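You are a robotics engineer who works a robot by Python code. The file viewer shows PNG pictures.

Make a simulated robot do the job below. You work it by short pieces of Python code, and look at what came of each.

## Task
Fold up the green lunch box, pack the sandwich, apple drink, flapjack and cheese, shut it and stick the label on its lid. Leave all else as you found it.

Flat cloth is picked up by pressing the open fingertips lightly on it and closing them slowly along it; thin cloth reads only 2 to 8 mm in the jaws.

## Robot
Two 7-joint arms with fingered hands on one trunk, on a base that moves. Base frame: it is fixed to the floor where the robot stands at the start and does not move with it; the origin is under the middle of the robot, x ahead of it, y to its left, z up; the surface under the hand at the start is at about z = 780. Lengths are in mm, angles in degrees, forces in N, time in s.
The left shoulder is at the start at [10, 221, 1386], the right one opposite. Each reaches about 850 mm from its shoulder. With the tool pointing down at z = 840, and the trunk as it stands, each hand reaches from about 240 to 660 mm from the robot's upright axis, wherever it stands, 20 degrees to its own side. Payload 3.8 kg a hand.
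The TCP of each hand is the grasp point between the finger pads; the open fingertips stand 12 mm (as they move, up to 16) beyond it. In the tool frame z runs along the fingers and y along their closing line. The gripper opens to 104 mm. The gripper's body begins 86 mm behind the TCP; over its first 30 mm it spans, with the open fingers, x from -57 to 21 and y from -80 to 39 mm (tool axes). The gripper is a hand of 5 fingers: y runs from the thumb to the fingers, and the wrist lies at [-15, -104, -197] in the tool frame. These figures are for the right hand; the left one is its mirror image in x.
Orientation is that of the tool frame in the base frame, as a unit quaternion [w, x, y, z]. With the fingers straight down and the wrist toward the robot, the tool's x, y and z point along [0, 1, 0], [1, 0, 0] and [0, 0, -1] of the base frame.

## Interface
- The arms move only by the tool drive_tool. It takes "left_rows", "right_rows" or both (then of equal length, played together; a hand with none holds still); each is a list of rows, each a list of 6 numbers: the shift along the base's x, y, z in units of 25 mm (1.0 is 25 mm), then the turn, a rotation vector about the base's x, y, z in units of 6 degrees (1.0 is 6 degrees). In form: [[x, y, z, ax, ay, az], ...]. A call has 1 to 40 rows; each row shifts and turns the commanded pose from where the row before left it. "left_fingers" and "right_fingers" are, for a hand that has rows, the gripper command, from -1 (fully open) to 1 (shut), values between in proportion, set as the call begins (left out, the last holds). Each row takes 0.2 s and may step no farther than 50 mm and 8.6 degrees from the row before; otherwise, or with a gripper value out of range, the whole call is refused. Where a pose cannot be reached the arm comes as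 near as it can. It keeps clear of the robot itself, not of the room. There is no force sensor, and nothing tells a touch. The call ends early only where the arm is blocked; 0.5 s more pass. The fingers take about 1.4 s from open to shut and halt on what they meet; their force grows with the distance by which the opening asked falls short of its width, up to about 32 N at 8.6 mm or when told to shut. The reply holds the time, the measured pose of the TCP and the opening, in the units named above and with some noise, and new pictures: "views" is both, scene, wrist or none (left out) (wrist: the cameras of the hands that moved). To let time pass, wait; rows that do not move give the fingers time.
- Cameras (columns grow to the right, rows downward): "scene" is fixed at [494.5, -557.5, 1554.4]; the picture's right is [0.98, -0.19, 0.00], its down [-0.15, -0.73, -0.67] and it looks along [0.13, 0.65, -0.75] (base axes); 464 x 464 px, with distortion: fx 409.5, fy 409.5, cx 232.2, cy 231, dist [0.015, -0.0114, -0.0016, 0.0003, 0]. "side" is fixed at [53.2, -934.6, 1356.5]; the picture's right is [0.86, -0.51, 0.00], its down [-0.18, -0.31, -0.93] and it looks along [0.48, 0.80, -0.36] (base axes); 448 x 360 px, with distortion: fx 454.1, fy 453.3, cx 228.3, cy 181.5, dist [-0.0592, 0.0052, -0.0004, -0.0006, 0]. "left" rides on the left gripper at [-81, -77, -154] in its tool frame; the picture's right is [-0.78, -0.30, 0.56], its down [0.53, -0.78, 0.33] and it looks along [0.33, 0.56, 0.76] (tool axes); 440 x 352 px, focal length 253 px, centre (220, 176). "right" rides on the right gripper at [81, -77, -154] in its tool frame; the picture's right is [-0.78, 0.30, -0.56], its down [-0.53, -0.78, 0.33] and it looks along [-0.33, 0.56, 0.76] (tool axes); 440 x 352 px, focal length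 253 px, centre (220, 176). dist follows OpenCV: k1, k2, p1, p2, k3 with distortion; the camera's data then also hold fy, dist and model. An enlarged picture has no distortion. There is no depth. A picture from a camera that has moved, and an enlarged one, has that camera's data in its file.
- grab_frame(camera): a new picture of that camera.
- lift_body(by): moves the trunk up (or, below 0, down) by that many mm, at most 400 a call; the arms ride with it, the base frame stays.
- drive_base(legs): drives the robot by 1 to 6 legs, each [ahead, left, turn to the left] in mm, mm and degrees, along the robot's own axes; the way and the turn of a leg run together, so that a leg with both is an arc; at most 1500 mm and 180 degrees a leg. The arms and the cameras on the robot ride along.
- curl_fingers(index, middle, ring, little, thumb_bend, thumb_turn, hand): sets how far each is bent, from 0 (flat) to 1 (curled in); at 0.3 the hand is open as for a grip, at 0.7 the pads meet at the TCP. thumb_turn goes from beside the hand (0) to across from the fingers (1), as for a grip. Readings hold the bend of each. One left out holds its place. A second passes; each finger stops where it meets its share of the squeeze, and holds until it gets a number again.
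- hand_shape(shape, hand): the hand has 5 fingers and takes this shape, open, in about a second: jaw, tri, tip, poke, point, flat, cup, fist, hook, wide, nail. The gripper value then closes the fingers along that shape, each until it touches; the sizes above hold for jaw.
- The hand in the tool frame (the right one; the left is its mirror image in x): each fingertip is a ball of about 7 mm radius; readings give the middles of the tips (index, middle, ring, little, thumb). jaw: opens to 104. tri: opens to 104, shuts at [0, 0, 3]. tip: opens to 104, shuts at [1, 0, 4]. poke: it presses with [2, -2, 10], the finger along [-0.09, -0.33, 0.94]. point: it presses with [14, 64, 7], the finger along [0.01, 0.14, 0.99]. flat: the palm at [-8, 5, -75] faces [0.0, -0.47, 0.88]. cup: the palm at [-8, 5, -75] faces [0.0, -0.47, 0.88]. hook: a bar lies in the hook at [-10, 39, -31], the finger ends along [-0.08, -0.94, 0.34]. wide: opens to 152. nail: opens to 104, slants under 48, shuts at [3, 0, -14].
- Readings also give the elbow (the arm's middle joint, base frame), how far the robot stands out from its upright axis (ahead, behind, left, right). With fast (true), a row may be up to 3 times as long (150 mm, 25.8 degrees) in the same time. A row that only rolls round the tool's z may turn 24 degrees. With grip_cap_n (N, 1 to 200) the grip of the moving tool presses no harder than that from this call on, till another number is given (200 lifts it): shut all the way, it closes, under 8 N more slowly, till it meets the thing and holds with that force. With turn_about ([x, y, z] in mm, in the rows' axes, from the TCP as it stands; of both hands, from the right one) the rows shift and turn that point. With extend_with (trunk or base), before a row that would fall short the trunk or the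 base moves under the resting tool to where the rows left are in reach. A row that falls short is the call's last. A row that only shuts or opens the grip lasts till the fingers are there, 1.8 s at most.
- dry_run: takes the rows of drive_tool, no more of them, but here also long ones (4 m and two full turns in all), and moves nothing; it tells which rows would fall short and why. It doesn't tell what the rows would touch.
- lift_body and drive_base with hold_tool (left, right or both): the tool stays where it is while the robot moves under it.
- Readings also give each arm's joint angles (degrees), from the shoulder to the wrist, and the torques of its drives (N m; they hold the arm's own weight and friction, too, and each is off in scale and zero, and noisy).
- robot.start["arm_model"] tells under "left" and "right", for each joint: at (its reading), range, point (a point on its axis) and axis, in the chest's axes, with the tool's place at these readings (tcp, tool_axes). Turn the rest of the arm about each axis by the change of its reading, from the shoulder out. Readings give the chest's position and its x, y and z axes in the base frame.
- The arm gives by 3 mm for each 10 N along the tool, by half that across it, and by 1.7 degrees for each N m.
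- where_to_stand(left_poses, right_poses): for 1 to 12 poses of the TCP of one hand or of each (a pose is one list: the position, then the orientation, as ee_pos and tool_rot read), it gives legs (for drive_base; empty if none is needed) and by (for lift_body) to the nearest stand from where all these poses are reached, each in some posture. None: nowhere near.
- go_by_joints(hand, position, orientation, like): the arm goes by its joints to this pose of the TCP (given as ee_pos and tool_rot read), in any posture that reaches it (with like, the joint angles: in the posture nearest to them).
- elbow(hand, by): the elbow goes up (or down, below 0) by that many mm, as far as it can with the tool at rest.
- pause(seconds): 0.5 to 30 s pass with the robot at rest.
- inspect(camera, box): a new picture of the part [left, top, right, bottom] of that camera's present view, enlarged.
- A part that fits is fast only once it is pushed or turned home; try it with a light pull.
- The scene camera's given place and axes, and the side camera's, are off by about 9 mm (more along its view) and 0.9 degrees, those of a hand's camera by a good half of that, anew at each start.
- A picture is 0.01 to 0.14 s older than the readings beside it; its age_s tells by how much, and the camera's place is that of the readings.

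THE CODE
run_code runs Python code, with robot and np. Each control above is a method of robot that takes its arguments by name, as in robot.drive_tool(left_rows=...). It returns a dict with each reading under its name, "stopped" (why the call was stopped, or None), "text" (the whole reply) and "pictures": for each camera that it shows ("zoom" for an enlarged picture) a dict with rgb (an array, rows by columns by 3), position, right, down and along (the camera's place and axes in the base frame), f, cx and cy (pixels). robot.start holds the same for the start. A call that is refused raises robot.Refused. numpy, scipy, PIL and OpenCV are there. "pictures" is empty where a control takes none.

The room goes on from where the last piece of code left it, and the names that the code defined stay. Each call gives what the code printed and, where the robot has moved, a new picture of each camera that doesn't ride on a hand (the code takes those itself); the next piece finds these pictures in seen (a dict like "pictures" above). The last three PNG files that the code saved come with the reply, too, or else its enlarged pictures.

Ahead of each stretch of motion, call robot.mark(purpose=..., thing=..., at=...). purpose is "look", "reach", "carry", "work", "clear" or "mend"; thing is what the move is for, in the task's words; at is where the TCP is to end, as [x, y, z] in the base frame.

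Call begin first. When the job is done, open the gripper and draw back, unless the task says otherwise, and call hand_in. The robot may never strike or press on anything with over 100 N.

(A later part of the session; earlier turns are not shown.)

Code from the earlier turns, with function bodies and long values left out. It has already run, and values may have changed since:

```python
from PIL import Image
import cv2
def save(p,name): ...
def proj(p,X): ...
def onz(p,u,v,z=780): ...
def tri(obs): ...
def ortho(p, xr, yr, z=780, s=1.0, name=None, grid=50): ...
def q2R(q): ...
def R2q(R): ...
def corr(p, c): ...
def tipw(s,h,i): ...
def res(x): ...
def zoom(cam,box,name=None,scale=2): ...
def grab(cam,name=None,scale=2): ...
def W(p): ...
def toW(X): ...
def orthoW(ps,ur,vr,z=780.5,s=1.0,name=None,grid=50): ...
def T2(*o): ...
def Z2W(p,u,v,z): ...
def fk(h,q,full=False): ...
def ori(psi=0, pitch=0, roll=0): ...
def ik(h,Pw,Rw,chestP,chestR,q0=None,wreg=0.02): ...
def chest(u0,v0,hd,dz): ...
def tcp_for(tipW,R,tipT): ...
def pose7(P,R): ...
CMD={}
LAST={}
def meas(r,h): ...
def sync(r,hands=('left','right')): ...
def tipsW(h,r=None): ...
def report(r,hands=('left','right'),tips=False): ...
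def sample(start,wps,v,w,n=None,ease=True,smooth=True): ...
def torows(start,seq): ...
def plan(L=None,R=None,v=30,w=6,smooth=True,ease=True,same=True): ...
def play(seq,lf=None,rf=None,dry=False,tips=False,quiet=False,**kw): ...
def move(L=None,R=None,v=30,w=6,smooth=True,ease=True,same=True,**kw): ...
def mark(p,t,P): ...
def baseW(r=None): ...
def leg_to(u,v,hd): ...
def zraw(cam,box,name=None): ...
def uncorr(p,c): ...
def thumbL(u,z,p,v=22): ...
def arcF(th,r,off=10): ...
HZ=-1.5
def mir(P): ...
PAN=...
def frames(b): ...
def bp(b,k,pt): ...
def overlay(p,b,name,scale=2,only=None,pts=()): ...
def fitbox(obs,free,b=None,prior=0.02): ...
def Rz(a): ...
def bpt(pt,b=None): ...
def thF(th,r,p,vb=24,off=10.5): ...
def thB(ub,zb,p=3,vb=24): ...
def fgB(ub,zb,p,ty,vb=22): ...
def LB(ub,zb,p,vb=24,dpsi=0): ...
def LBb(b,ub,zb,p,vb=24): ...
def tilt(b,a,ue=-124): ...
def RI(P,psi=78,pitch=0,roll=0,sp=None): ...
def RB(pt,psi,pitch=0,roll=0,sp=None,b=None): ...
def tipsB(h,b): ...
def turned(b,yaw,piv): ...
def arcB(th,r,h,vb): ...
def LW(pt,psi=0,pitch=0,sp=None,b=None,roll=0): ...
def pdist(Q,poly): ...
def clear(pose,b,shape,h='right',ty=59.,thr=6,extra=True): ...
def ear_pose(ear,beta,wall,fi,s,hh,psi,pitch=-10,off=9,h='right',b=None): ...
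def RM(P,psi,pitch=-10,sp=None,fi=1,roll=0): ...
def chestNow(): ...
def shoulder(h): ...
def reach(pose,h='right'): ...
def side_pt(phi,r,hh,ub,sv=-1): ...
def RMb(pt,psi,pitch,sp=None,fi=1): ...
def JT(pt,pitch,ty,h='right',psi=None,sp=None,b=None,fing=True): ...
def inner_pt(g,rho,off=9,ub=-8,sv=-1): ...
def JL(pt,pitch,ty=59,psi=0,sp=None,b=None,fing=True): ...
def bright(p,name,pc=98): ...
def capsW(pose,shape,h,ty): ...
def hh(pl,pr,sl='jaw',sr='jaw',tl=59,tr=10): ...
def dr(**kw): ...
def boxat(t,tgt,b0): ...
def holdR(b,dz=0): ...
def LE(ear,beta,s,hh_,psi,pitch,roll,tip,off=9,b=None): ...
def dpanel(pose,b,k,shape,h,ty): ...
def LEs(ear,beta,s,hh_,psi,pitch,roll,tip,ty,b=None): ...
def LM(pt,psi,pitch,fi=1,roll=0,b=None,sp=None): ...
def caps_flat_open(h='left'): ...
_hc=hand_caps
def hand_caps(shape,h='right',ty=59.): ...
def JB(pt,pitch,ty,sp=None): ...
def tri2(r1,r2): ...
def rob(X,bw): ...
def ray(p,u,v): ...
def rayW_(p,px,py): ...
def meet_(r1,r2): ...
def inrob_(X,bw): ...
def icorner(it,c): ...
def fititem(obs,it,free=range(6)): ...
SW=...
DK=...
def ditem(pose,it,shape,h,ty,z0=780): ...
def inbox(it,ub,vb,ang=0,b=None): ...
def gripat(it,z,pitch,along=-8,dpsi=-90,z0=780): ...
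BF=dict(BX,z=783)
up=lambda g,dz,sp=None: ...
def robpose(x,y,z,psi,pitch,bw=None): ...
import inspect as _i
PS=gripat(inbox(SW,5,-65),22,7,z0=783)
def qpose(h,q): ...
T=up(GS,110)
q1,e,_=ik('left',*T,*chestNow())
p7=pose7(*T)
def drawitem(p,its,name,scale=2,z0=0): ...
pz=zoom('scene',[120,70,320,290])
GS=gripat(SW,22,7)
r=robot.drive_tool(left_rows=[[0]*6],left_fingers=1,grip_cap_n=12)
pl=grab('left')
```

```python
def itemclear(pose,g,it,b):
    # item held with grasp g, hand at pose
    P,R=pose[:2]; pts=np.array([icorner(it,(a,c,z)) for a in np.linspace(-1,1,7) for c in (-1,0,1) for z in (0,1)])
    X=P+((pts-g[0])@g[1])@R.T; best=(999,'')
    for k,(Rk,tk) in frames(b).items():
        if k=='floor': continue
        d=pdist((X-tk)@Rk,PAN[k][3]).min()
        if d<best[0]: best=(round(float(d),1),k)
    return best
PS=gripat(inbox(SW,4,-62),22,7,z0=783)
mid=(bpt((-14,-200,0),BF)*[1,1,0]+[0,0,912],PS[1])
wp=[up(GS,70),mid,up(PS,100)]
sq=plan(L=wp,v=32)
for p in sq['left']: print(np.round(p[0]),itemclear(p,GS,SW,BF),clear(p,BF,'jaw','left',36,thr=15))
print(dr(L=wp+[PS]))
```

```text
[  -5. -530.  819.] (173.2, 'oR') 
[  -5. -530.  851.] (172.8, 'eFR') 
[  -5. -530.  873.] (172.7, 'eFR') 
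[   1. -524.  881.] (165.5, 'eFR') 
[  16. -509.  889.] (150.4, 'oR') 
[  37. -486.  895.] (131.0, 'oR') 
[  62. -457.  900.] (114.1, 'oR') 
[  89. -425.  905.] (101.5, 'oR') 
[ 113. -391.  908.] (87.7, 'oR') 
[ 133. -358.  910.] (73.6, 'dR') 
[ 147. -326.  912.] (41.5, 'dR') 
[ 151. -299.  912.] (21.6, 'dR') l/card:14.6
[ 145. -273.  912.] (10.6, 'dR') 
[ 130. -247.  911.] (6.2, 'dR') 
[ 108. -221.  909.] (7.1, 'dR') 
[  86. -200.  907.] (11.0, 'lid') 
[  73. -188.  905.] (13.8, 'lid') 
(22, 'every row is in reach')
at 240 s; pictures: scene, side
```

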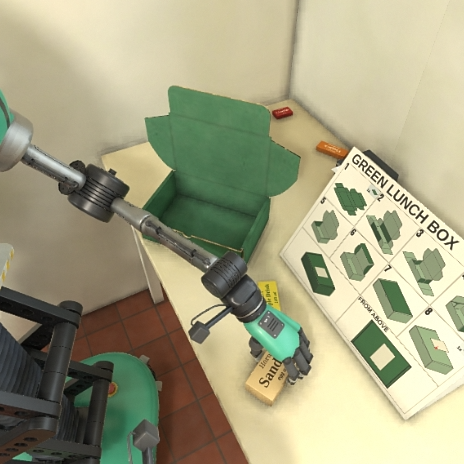

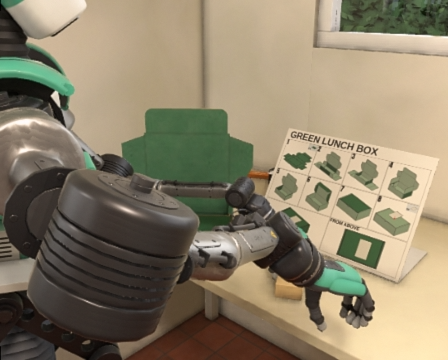

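```python
PS=gripat(inbox(SW,2,-62),22,7,z0=783)
mid=(np.array([30,-330,910.]),ori(-56,7))
wp=[up(GS,60),mid,up(PS,95)]
sq=plan(L=wp,v=32)
print([ (itemclear(p,GS,SW,BF),clear(p,BF,'jaw','left',36,thr=15)) for p in sq['left']])
mark('carry','sandwich',PS[0])
r=play(sq)
pl=grab('left'); overlay(pl,BF,'l0.png')
```

```text
[((173.2, 'oR'), ''), ((172.7, 'eFR'), ''), ((171.7, 'eFR'), ''), ((157.5, 'eFR'), ''), ((131.8, 'eFR'), ''), ((99.1, 'eFR'), ''), ((63.7, 'oR'), ''), ((36.5, 'oR'), ''), ((27.7, 'sR'), ''), ((28.5, 'sR'), ''), ((28.1, 'sR'), ''), ((26.4, 'sR'), ''), ((25.8, 'F'), ''), ((24.5, 'F'), ''), ((15.9, 'lid'), '')]
left: P [  69.4 -186.5  899.6] dev [-1.9  2.7 -0.4] rot [0.3 0.2 0.2] w 50.5 elbow [-223.  161. 1098.] q [ -1.  68.  -6. 116.  65. -46.   0.]
at 244 s; pictures: scene, side, l0.png
```

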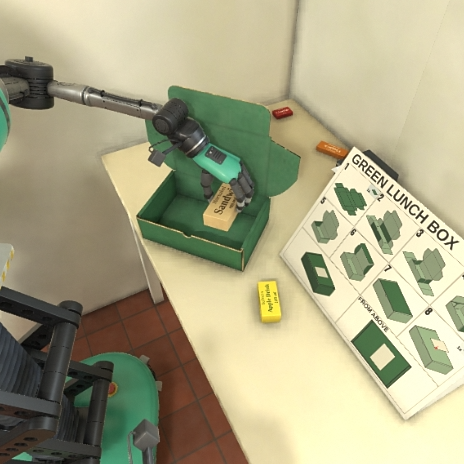

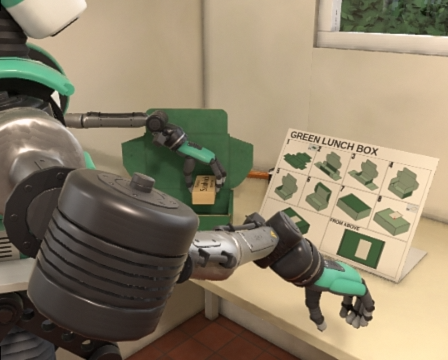

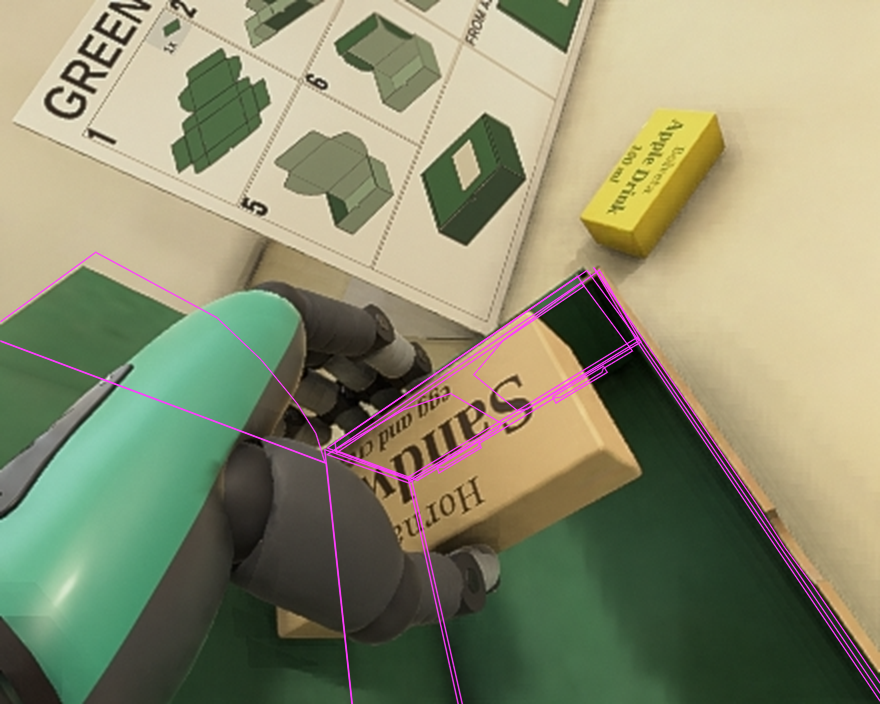

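```python
PS2=(PS[0]+[0,0,-0.3],PS[1])
print(dr(L=[PS2]))
r=move(L=[PS2],v=20)
mark('clear','sandwich',PS2[0]+[0,0,90])
r=robot.drive_tool(left_rows=[[0]*6],left_fingers=-0.31); report(r,['left'],True)
print(tipsB('left',BF))
pl=grab('left'); drawitem(pl,[inbox(SW,2,-62),DK],'l0.png',z0=3)
```

```text
(5, 'every row is in reach')
left: P [  71.6 -188.6  805.7] dev [0.3 0.5 1. ] rot [0.3 0.4 0.2] w 50.5 elbow [-232.  140. 1053.] q [  1.  58. -16. 106.  59. -39.  -7.]
left: P [  71.3 -187.2  804.1] dev [ 0.   2.  -0.6] rot [0.3 0.4 0.2] w 68.1 elbow [-232.  143. 1047.] q [  1.  58. -16. 106.  59. -39.  -7.]
   tips [[92.9, -222.7, 804.5], [105.3, -212.3, 804.4], [119.5, -202.8, 809.3], [130.2, -193.2, 821.9], [45.4, -155.2, 796.3]] bend [0.44, 0.44, 0.44, 0.44, 0.44, 0.99]
[[ -10.  -101.7   21.5]
 [   6.2 -101.3   21.4]
 [  23.2 -102.7   26.3]
 [  37.5 -101.9   38.9]
 [  -5.2  -19.3   13.3]]
at 247 s; pictures: scene, side, l0.png
```

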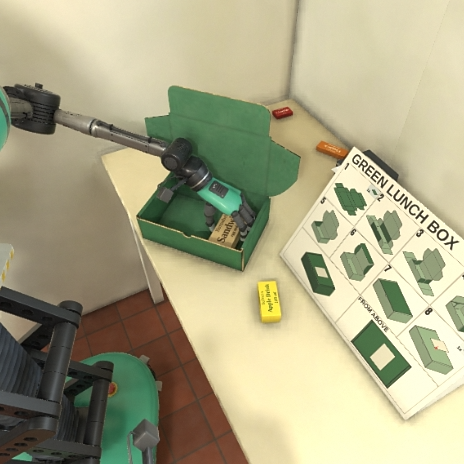

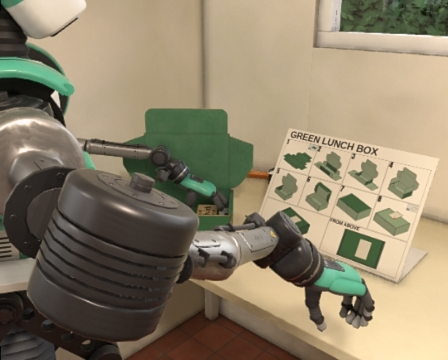

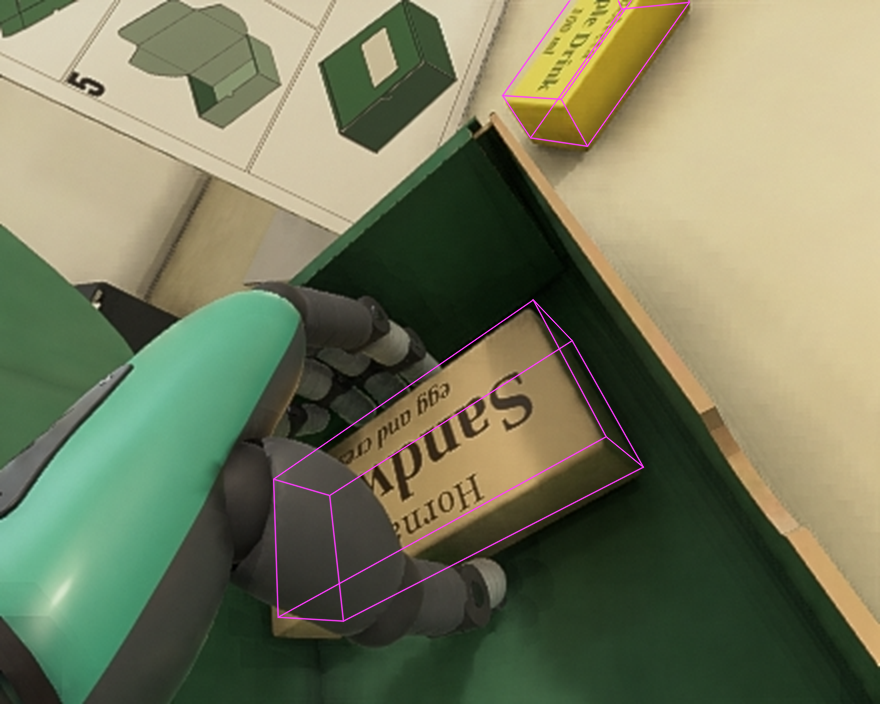

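```python
GD=gripat(DK,20,10,along=-6)
wp=[up(PS,85),(np.array([62,-300,905.]),ori(-38,9)),up(GD,50)]
sq=plan(L=wp,v=32)
print([clear(p,BF,'jaw','left',41,thr=8) for p in sq['left']]); print(dr(L=wp+[GD])); print(ditem(GD,DK,'jaw','left',41),clear(GD,BF,'jaw','left',41,thr=30))
mark('reach','apple drink',GD[0])
r=play(sq)
pl=grab('left'); drawitem(pl,[DK],'l0.png')
```

```text
['i/iR:6.8 m/iR:6.8 r/iR:7.2', '', '', '', '', '', '', '', '', '', '', '']
(14, 'every row is in reach')
{} i/table:16.2 m/table:16.2 r/table:20.1 t/table:1.9
left: P [  56.1 -401.1  847.4] dev [ 0.1  1.1 -2.6] rot [0.  0.  0.5] w 68.2 elbow [-204.  -42.  962.] q [ 25.  22. -38. 103.  -1. -71.  44.]
at 250 s; pictures: scene, side, l0.png
```

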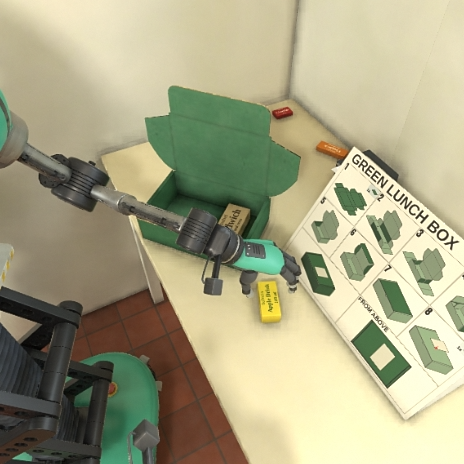

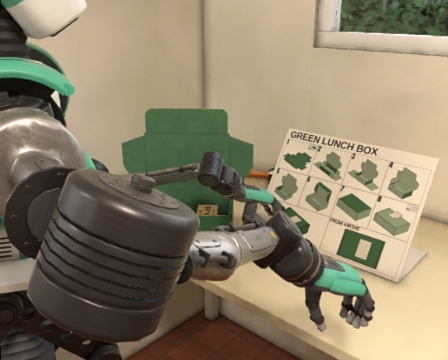

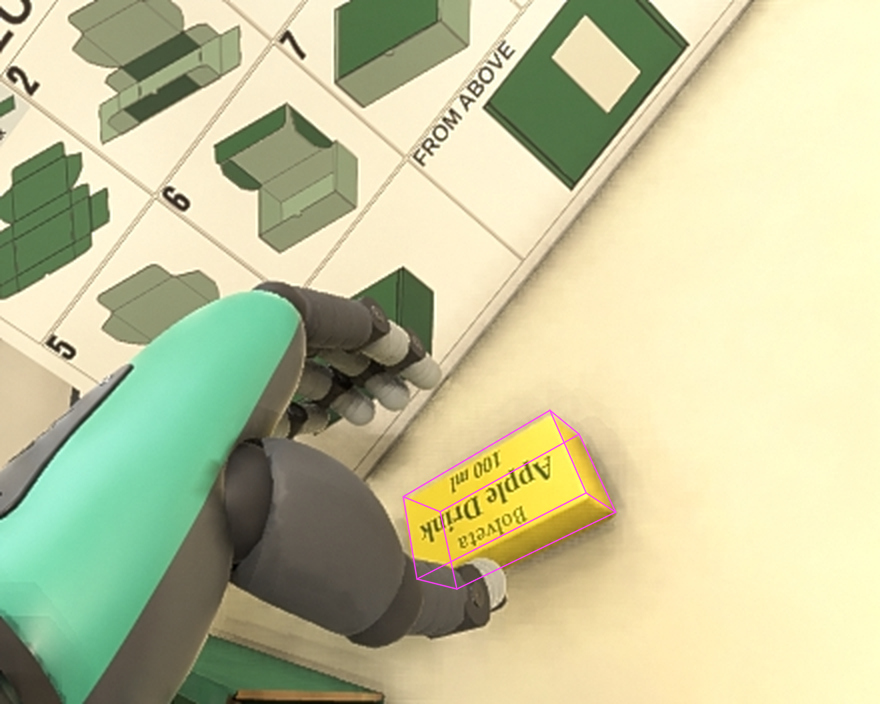

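```python
GD=gripat(DK,21.5,9,along=-6)
r=move(L=[GD],v=18,lf=-0.1)
r=robot.drive_tool(left_rows=[[0]*6],left_fingers=1,grip_cap_n=12); report(r,['left'],True)
pl=grab('left'); drawitem(pl,[DK],'l0.png')
SWB=inbox(SW,1.5,-60.5)
for vb in (4,6,8,10):
    PD=gripat(inbox(DK,26,vb),21.5,9,along=-6,z0=783)
    for ty in (26,31): print(vb,ty,ditem(PD,SWB,'jaw','left',ty,783),clear(PD,BF,'jaw','left',ty,thr=12))
```

```text
left: P [  55.7 -400.5  800.3] dev [-0.3  1.8 -1.2] rot [ 0.2 -0.   0.6] w 57.9 elbow [-215.  -47.  956.] q [ 23.  21. -38.  97.  -3. -64.  45.]
left: P [  55.4 -400.3  800.4] dev [-0.6  1.9 -1.1] rot [0.3 0.  0.6] w 35.1 elbow [-215.  -47.  956.] q [ 23.  21. -38.  97.  -3. -64.  45.]
   tips [[73.8, -415.1, 799.7], [81.5, -399.0, 800.3], [86.9, -383.8, 804.1], [89.0, -368.3, 815.8], [30.3, -390.7, 793.6]] bend [0.58, 0.58, 0.58, 0.62, 0.55, 1.0]
4 26 {'i': -2.6, 'm': -2.6, 'r': -0.8} l/B:9.2 l/lid:3.9 t/floor:6.5 t/table:9.5 palm/lid:9.9 wrist/lid:8.2 wrist/dL:7.4
4 31 {'i': -6.4, 'm': -6.4, 'r': -4.5, 'l': 4.8} l/B:9.5 l/lid:3.9 t/floor:5.7 t/table:8.7 palm/lid:9.9 wrist/lid:8.2 wrist/dL:7.4
6 26 {'i': -0.9, 'm': -0.9, 'r': 1.0} l/B:9.2 l/lid:3.9 t/floor:6.5 t/table:9.5 palm/lid:9.9 wrist/lid:8.3 wrist/dL:7.4
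6 31 {'i': -4.4, 'm': -4.4, 'r': -2.6, 'l': 6.2} l/B:9.5 l/lid:3.9 t/floor:5.7 t/table:8.7 palm/lid:9.9 wrist/lid:8.3 wrist/dL:7.4
8 26 {'i': 1.0, 'm': 1.0, 'r': 2.9} l/B:9.2 l/lid:3.9 t/floor:6.5 t/table:9.5 palm/lid:9.9 wrist/lid:8.3 wrist/dL:7.4
8 31 {'i': -2.4, 'm': -2.4, 'r': -0.6, 'l': 7.7} l/B:9.5 l/lid:3.9 t/floor:5.7 t/table:8.7 palm/lid:9.9 wrist/lid:8.3 wrist/dL:7.4
10 26 {'i': 2.9, 'm': 2.9, 'r': 4.7} l/B:9.2 l/lid:3.9 t/floor:6.5 t/table:9.5 palm/lid:9.9 wrist/lid:8.3 wrist/dL:7.4
10 31 {'i': -0.5, 'm': -0.5, 'r': 1.1} l/B:9.5 l/lid:3.9 t/floor:5.7 t/table:8.7 palm/lid:9.9 wrist/lid:8.3 wrist/dL:7.4
at 254 s; pictures: scene, side, l0.png
```

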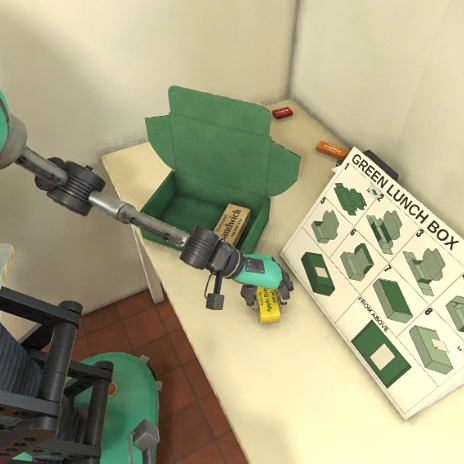

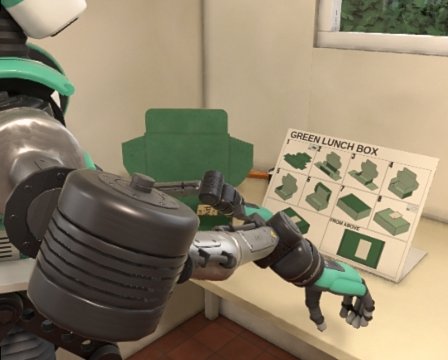

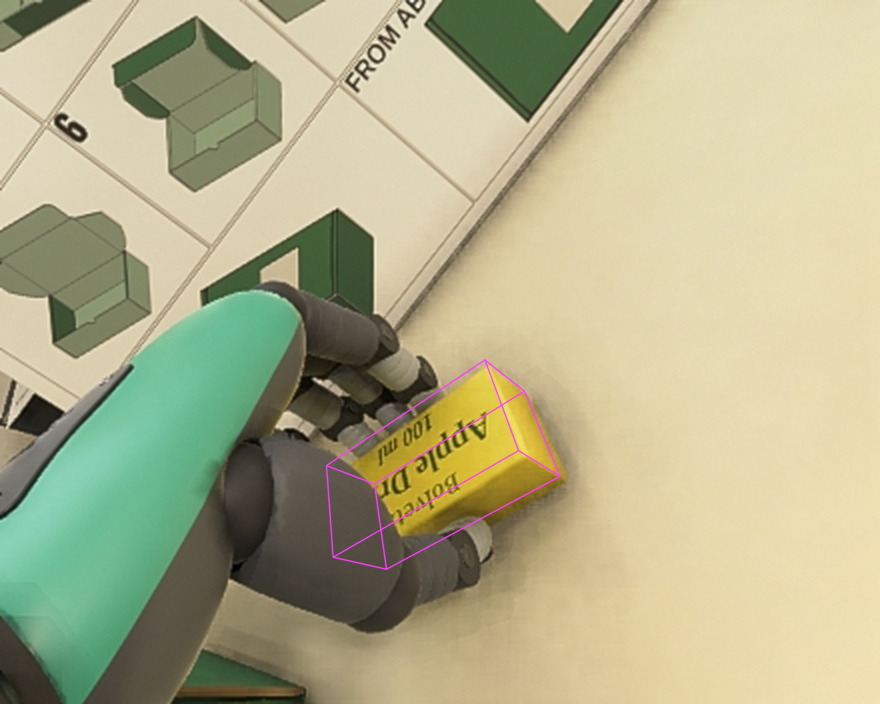

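```python
PD=gripat(inbox(DK,21,7),21.5,9,along=-6,z0=783)
wp=[up(GD,65),(np.array([48,-290,908.]),ori(-37,9)),(np.array([38,-165,900.]),ori(-50,9)),up(PD,52)]
sq=plan(L=wp,v=32)
print([(itemclear(p,GD,DK,BF),clear(p,BF,'jaw','left',26,thr=8)) for p in sq['left']]); print(dr(L=wp+[PD]))
```

```text
[((53.9, 'oR'), ''), ((54.0, 'oR'), ''), ((54.0, 'oR'), ''), ((40.8, 'oR'), ''), ((20.5, 'oR'), ''), ((23.8, 'sR'), ''), ((26.5, 'sR'), ''), ((26.9, 'sR'), ''), ((25.7, 'F'), ''), ((28.9, 'F'), ''), ((39.4, 'F'), ''), ((44.0, 'lid'), ''), ((31.4, 'lid'), ''), ((24.5, 'B'), 'l/lid:7.7')]
(16, 'every row is in reach')
at 254 s; pictures: scene, side
```

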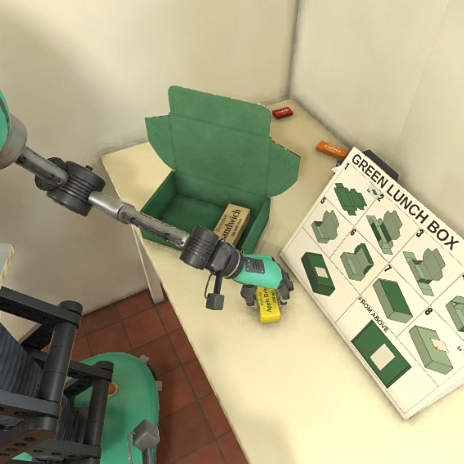

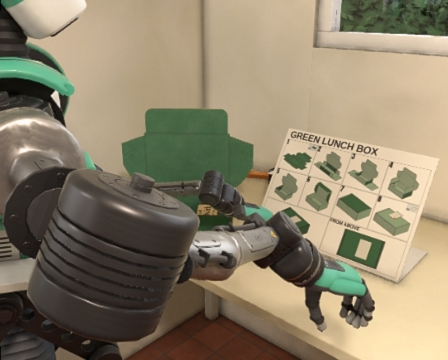

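```python
mark('carry','apple drink',PD[0])
r=play(sq,tips=True); print(tipsB('left',BF))
pl=grab('left'); overlay(pl,BF,'l0.png'); drawitem(pl,[SWB],'l1.png',z0=3)
```

```text
left: P [  44.  -120.8  857.6] dev [-0.7  1.3  1.1] rot [-0.1  0.1  0.6] w 35.1 elbow [-284.  189. 1100.] q [-32.  64.  18. 117.  73. -36. -15.]
   tips [[53.6, -142.4, 857.0], [67.9, -131.6, 857.4], [80.7, -121.6, 860.5], [87.3, -107.6, 872.7], [26.0, -100.9, 850.7]] bend [0.58, 0.58, 0.58, 0.62, 0.55, 1.0]
[[  9.2 -14.4  74. ]
 [ 27.1 -14.9  74.4]
 [ 43.4 -15.   77.5]
 [ 57.3  -8.2  89.7]
 [ 13.5  35.3  67.7]]
at 257 s; pictures: scene, side, l0.png, l1.png
```

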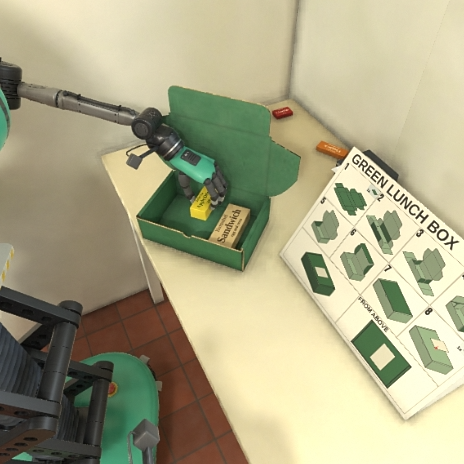

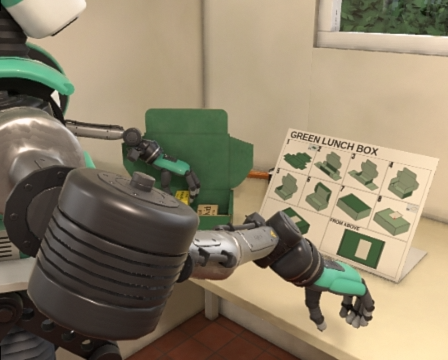

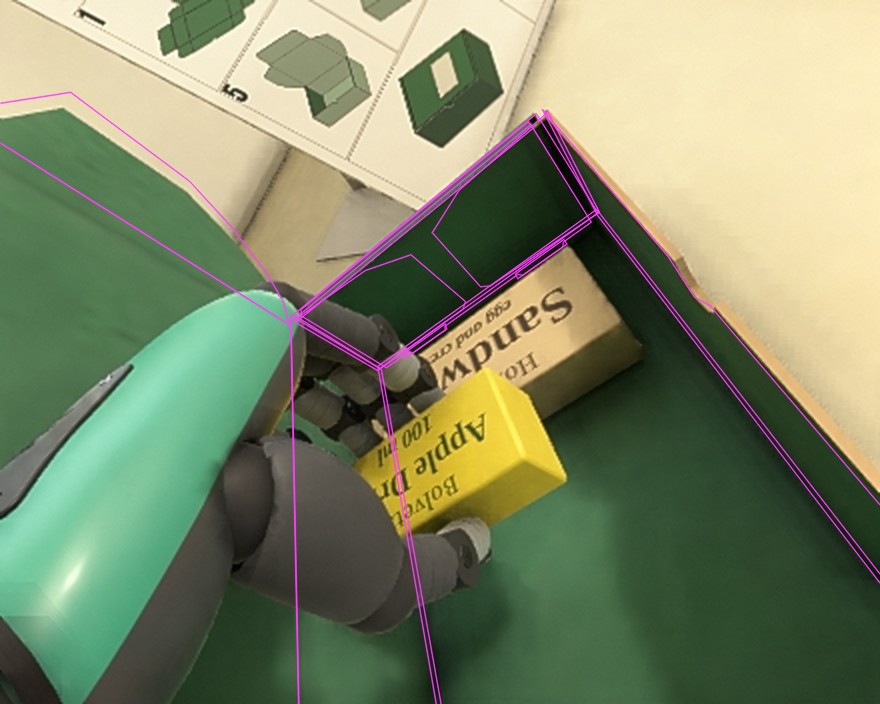

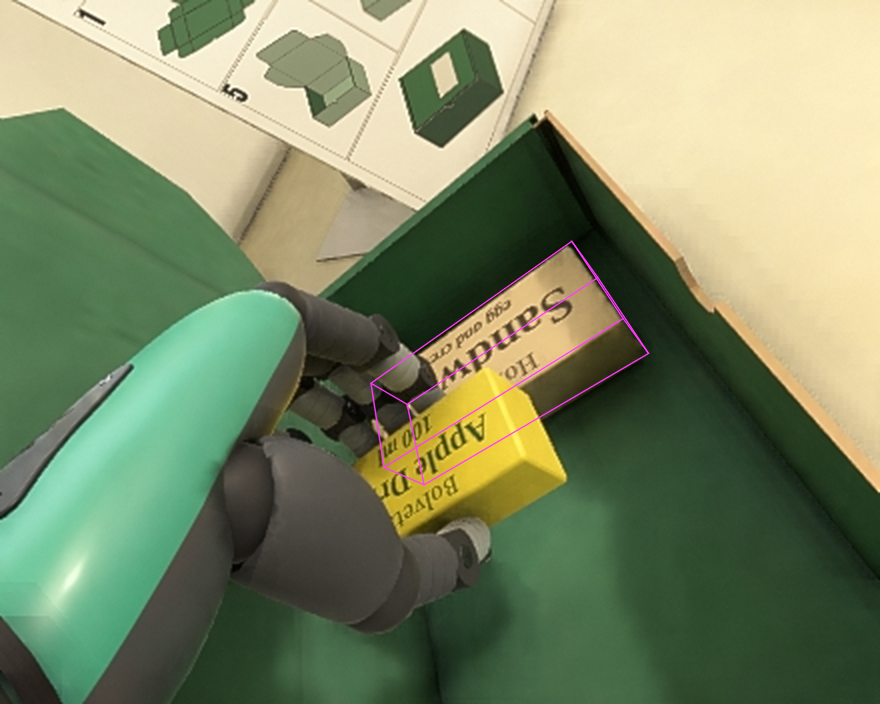

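```python
PD2=(PD[0]+[0,0,-1.0],PD[1])
r=move(L=[PD2],v=18)
mark('clear','apple drink',PD2[0]+[0,0,80])
r=move(L=[(PD2[0]+Rz(BF['yaw'])@[0,2.5,0],PD2[1])]*1,v=1,lf=0.08,tips=True); print(tipsB('left',BF))
DKB=inbox(DK,21,11)
pl=grab('left'); drawitem(pl,[SWB,DKB],'l1.png',z0=3)
```

```text
left: P [  45.9 -123.8  809.8] dev [ 1.2 -1.7  6.3] rot [-0.6 -1.2  0.5] w 34.1 elbow [-276.  184. 1089.] q [-27.  64.   6. 111.  72. -28. -18.]
left: P [  42.9 -118.6  804.3] dev [-0.4  1.6  0.8] rot [-0.3 -0.3  0.7] w 48.0 elbow [-278.  183. 1087.] q [-28.  64.   6. 111.  73. -28. -19.]
   tips [[58.8, -146.7, 805.9], [71.4, -136.5, 805.8], [83.8, -124.7, 809.8], [94.5, -115.2, 821.3], [23.1, -94.5, 796.2]] bend [0.52, 0.51, 0.52, 0.52, 0.52, 1.0]
[[ 10.7 -21.   22.9]
 [ 26.9 -20.9  22.8]
 [ 44.  -19.3  26.8]
 [ 58.2 -18.6  38.3]
 [ 15.2  42.1  13.2]]
at 261 s; pictures: scene, side, l1.png
```

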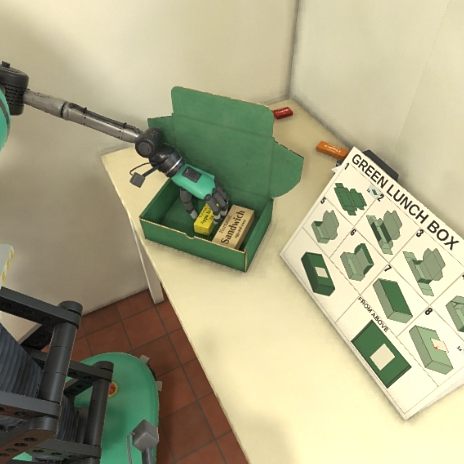

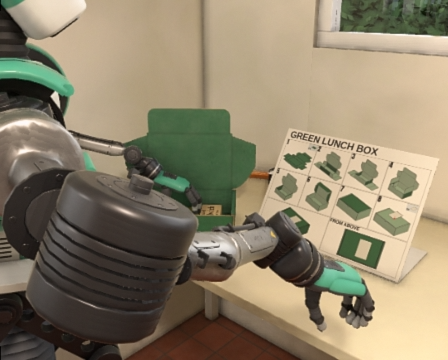

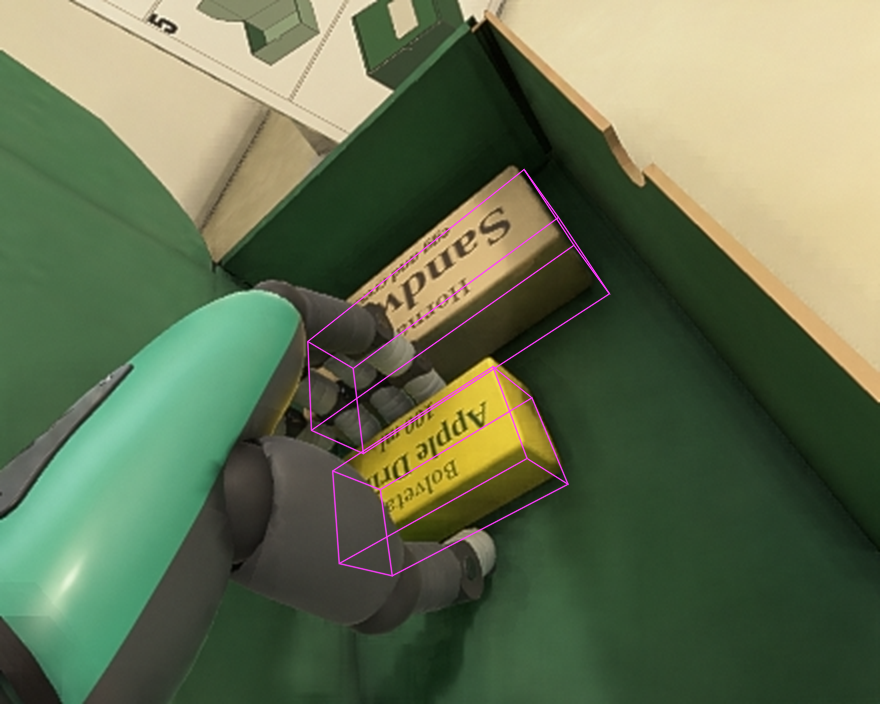

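```python
pz=zoom('scene',[120,70,320,290]); overlay(pz,BF,'s0.png')
pz2=zoom('side',[90,90,270,250]); overlay(pz2,BF,'d0.png')
overlay(pl,BF,'l0.png')
```

```text
at 261 s; pictures: s0.png, d0.png, l0.png
```

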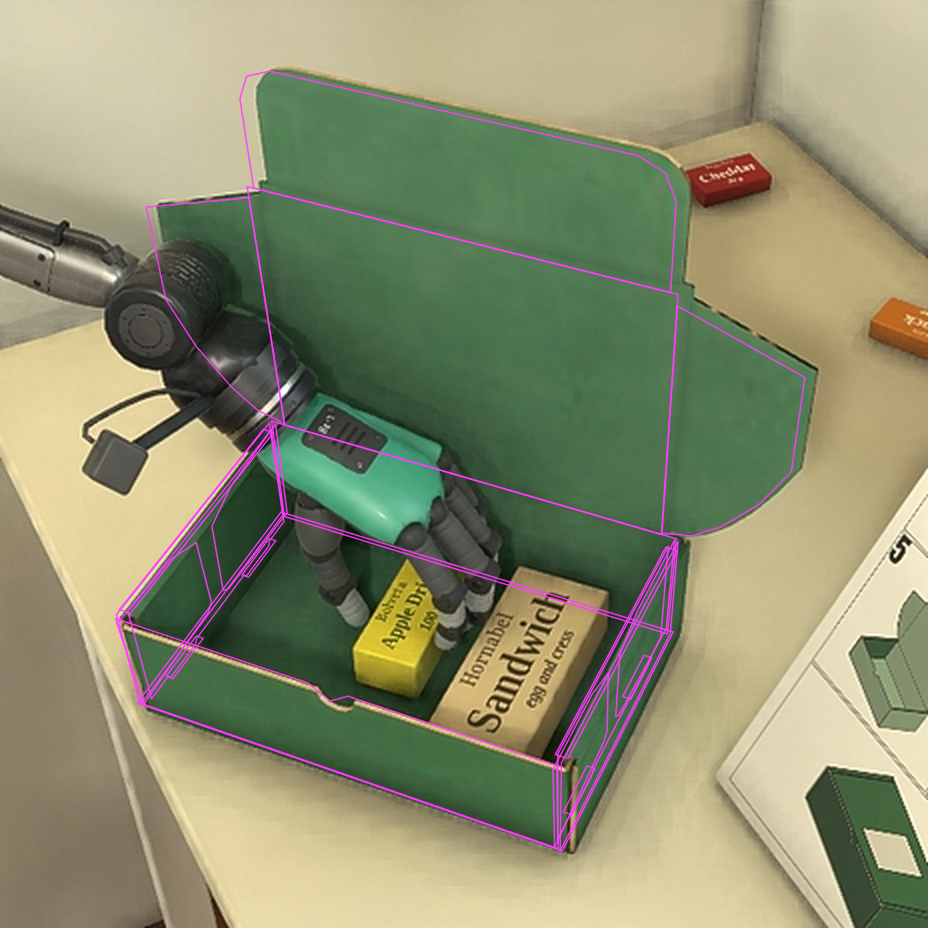

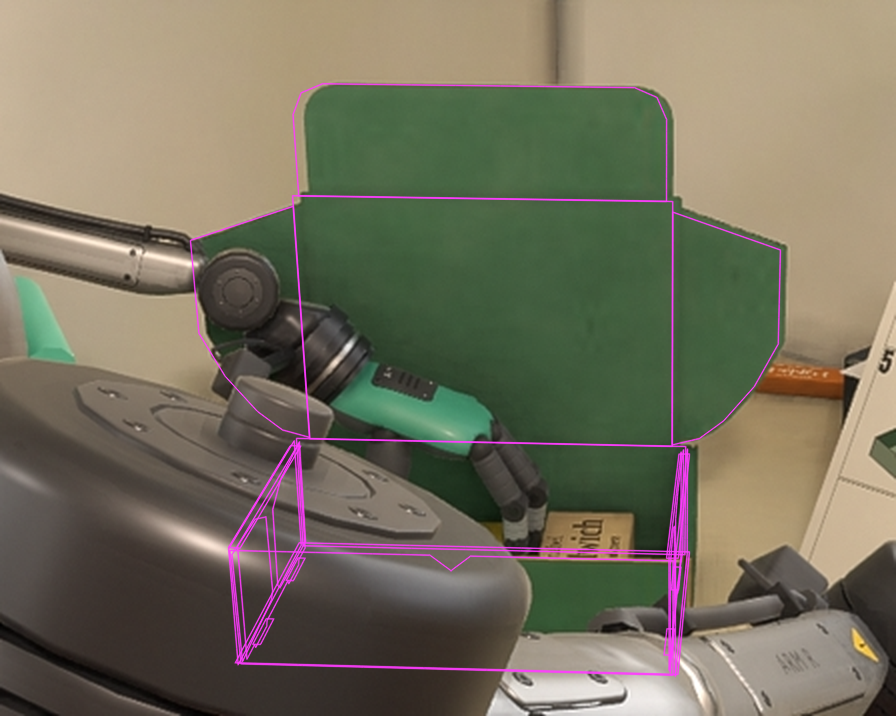

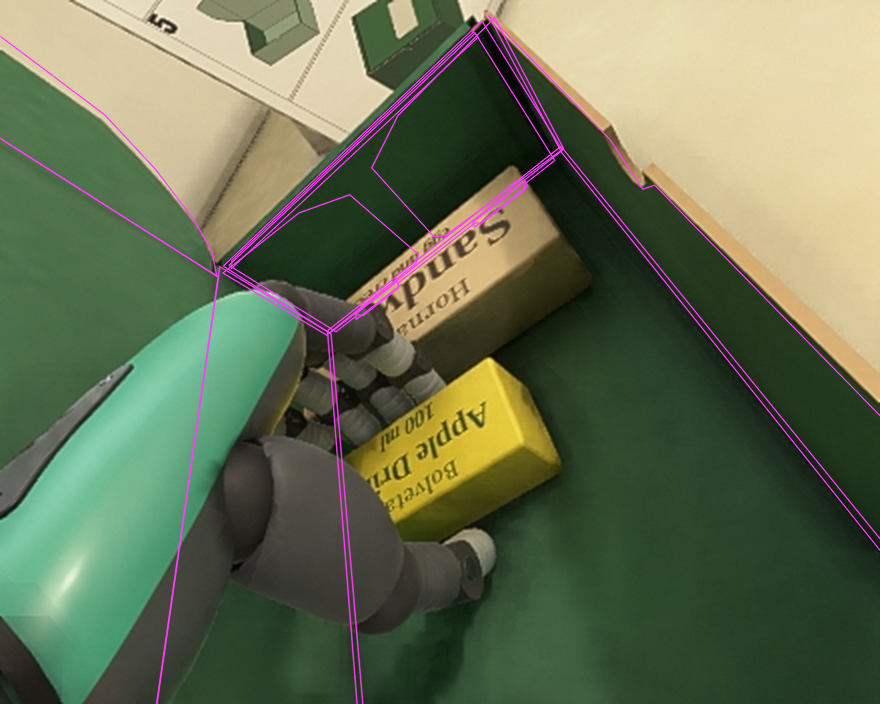

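```python
BF=fitbox([(pz,'oR',(-87,-134,-3),572,852),(pz,'oR',(87,-134,-3),683,637),(pz,'F',(-165,-131,-1.5),565,770),(pz,'F',(-165,131,-1.5),123,626),(pz,'dL',(304,191,0),160,203),(pz,'dR',(304,-191,0),815,371),(pz2,'dR',(304,-191,0),786,246),(pz2,'lid',(335,-122,0),680,199),(pz2,'lid',(335,122,0),301,193)],['u','v','yaw','lid'],BF); BX=dict(BF)
overlay(pz,BF,'s0.png')
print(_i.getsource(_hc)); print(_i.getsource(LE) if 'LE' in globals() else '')
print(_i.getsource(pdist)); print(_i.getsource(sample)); print(HZ)
print(LAST['trunk travel left (down, up)'],LAST['stands out'],chestNow())
```

```text
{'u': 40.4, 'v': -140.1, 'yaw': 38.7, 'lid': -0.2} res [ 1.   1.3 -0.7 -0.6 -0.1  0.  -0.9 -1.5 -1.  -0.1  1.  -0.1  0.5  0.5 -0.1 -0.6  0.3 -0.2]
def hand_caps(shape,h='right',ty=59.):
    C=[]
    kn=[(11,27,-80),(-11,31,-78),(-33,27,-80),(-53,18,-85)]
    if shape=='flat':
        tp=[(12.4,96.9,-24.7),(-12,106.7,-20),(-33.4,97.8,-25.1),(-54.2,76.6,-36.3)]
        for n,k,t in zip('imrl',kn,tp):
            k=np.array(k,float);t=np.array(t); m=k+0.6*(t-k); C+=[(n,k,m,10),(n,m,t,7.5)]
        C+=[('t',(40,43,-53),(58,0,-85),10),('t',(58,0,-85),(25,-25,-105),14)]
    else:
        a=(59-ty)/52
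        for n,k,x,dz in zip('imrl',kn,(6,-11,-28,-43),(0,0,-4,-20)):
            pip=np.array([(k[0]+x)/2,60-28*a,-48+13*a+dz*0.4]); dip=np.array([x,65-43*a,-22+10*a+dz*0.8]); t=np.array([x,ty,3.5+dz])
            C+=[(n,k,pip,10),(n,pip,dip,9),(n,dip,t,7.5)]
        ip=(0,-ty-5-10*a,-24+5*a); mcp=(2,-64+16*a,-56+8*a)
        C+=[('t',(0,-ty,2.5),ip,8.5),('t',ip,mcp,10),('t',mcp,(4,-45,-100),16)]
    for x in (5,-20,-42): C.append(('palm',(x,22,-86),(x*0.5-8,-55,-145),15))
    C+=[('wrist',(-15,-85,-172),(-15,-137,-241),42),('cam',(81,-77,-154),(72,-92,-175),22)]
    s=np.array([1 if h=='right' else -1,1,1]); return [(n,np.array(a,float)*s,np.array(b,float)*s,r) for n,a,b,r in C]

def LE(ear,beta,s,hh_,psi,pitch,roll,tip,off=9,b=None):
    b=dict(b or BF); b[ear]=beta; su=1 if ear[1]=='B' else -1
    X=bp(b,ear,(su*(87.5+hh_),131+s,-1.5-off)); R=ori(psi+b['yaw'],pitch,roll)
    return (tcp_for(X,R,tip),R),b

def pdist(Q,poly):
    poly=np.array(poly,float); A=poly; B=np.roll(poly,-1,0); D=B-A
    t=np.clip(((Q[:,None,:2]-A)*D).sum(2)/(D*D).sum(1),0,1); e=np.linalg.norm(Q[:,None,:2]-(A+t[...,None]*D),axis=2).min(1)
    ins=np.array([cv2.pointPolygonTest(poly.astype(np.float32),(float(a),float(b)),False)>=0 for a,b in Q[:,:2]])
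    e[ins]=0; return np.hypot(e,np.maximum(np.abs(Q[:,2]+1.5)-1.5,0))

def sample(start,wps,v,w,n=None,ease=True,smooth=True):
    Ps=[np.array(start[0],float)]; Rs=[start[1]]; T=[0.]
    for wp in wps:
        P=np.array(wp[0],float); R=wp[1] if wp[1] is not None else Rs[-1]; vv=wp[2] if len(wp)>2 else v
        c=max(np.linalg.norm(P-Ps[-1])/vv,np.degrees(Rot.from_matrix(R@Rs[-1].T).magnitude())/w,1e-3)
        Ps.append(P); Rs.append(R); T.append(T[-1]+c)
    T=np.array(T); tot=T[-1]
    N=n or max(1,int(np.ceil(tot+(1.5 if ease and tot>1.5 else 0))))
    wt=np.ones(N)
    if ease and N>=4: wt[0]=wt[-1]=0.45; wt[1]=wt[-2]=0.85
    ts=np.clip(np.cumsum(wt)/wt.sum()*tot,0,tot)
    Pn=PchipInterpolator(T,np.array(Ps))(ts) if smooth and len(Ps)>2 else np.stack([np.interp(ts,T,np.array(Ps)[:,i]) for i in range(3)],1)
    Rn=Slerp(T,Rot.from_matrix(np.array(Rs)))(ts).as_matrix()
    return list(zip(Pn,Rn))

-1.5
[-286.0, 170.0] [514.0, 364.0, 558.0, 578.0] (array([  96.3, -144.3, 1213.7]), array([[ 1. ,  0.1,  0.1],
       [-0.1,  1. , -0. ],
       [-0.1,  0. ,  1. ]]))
at 261 s; pictures: s0.png
```

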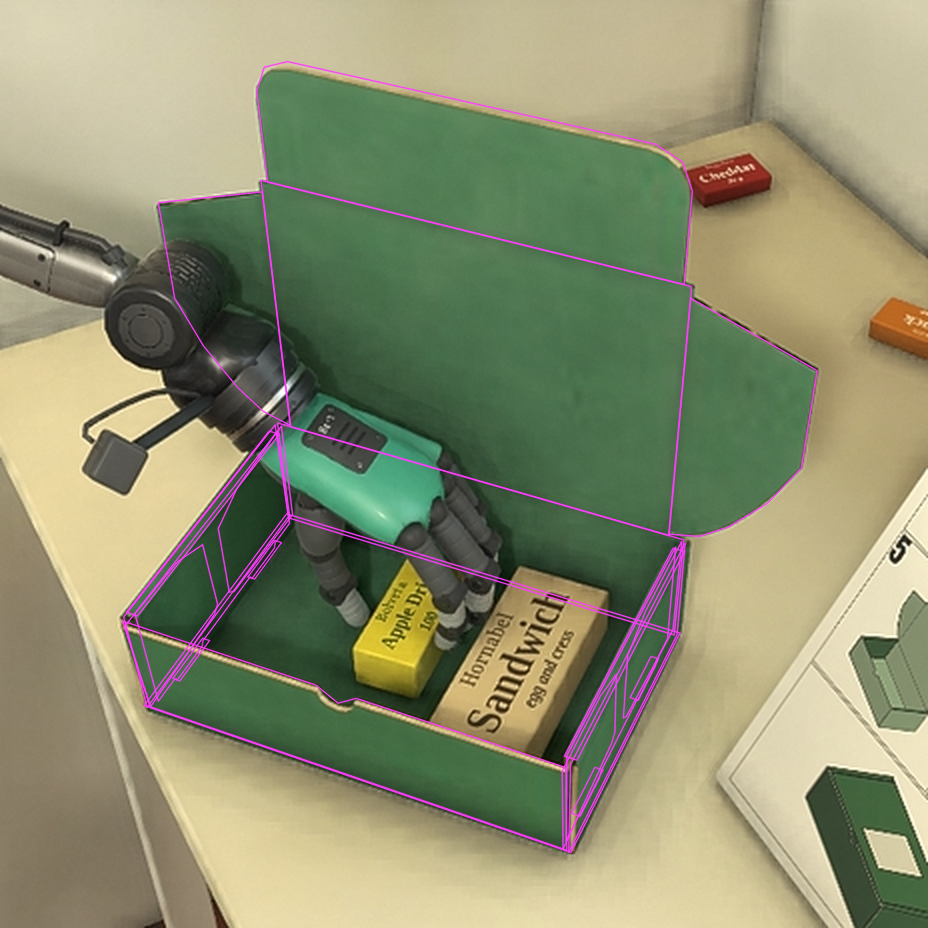

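```python
SWB=inbox(SW,1.5,-60.5); DKB=inbox(DK,20,13)
def pinchL(b,vb=40,z=50): return LW((-90,vb,z),-15,3,b=b)
G0=pinchL(BF)
B1=dict(BF,u=22,v=-185,yaw=15); B2=dict(BF,u=5,v=-330,yaw=0)
def cornersW(b): return [np.round(bpt((a,c,0),b)[:2]) for a,c in ((88,-134),(-88,-134),(-88,134),(88,134))]
w1=[(CMD['left'][0]+[0,0,45],CMD['left'][1]),LW((-25,20,100),-62,7,b=BF),LW((-84,38,100),-22,3,b=BF),G0]
sq=plan(L=w1,v=30,w=8)
for p in sq['left']: print(np.round(p[0]),clear(p,BF,'jaw','left',31,thr=8),ditem(p,DKB,'jaw','left',31,783))
w2=[pinchL(boxat(t,{k:B1[k] for k in 'u v yaw'.split()},BF)) for t in (0.5,1)]+[pinchL(boxat(t,{k:B2[k] for k in 'u v yaw'.split()},B1)) for t in (0.5,1)]
for g in [G0]+w2:
    q,e,pts=ik('left',*g,*chestNow()); print(np.round(g[0]),reach(g,'left'),np.round(q),round(e,1),np.round(pts[3]))
print(cornersW(B1),cornersW(boxat(0.5,{k:B2[k] for k in 'u v yaw'.split()},B1)),cornersW(B2))
print(dr(L=w1+w2+[up(w2[-1],70)],w=8))
```

```text
[  43. -120.  819.]  {'i': 5.8, 'm': 5.8, 't': 3.1}
[  43. -120.  843.]  {}
[  41. -121.  858.]  {}
[  33. -127.  870.]  {}
[  21. -133.  879.]  {}
[   9. -140.  882.]  {}
[  -1. -145.  882.]  {}
[ -14. -150.  882.]  {}
[ -26. -155.  882.]  {}
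[ -37. -159.  882.]  {}
[ -46. -162.  882.]  {}
[ -51. -164.  876.]  {}
[ -54. -165.  849.]  {}
[ -55. -165.  832.]  {}
[ -55. -165.  832.] 254 [-16.  21. -14. 135. -23. -95.  66.] 0.0 [-372.   46.  943.]
[ -67. -168.  832.] 228 [-22.  22. -10. 139. -19. -86.  57.] 0.0 [-399.   62.  954.]
[ -75. -170.  832.] 211 [-28.  22.  -6. 142. -13. -77.  46.] 0.0 [-419.   74.  966.]
[ -81. -230.  832.] 228 [-19.  22. -16. 138. -15. -79.  44.] 0.0 [-390.   53.  948.]
[ -85. -290.  832.] 253 [-10.  21. -26. 133. -15. -81.  42.] 0.0 [-354.   26.  935.]
[array([ 142., -292.]), array([ -28., -337.]), array([-98., -78.]), array([ 72., -33.])] [array([ 118., -379.]), array([ -56., -402.]), array([ -91., -136.]), array([  83., -113.])] [array([  93., -464.]), array([ -83., -464.]), array([ -83., -196.]), array([  93., -196.])]
(23, 'every row is in reach')
at 261 s; pictures: scene, side
```

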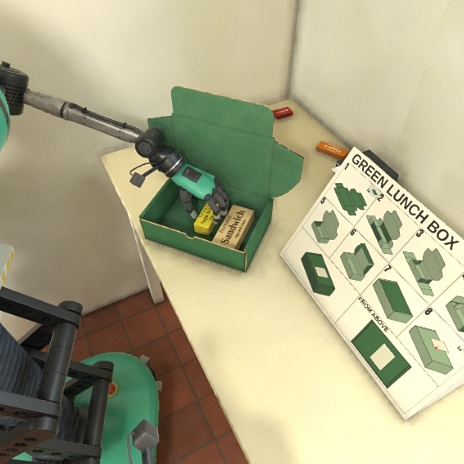

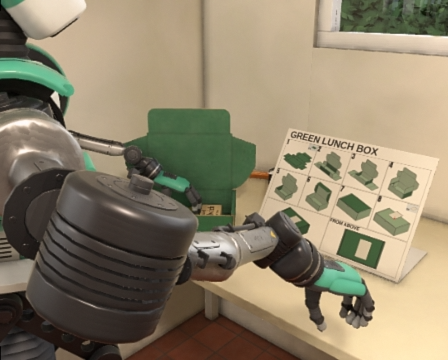

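```python
G0=pinchL(BF,-6)
w1=[(CMD['left'][0]+[0,0,45],CMD['left'][1]),LW((-25,6,100),-62,7,b=BF),LW((-84,-4,100),-22,3,b=BF),G0]
sq=plan(L=w1,v=30,w=8)
print([clear(p,BF,'jaw','left',31,thr=8) for p in sq['left']],ditem(G0,SWB,'jaw','left',31,783),ditem(G0,DKB,'jaw','left',31,783))
mark('reach','lunch box front wall',G0[0])
r=play(sq)
r=robot.drive_tool(left_rows=[[0]*6],left_fingers=1,grip_cap_n=20); report(r,['left'],True); print(tipsB('left',BF))
pz=zoom('scene',[120,70,320,290]); overlay(pz,BF,'s0.png')
```

```text
['', '', '', '', '', '', '', '', '', '', '', '', '', ''] {} {}
left: P [ -27.7 -199.8  832.5] dev [-1.6  1.2 -0. ] rot [-0.1  0.2  0.2] w 46.2 elbow [-306.   38.  944.] q [  -3.   27.  -22.  128.  -18. -100.   73.]
left: P [ -27.9 -199.8  832.8] dev [-1.8  1.3  0.3] rot [-0.2  0.1  0. ] w 0.2 elbow [-308.   41.  945.] q [  -3.   27.  -22.  128.  -18. -100.   73.]
   tips [[-17.1, -201.3, 829.7], [-28.6, -188.5, 829.2], [-37.3, -173.4, 832.1], [-41.8, -159.7, 844.6], [-35.1, -202.6, 829.7]] bend [0.69, 0.7, 0.71, 0.71, 0.7, 1.0]
[[-83.2 -11.8  46.7]
 [-84.1   5.4  46.2]
 [-81.5  22.6  49.1]
 [-76.4  36.1  61.6]
 [-98.   -1.6  46.7]]
at 266 s; pictures: scene, side, s0.png
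```

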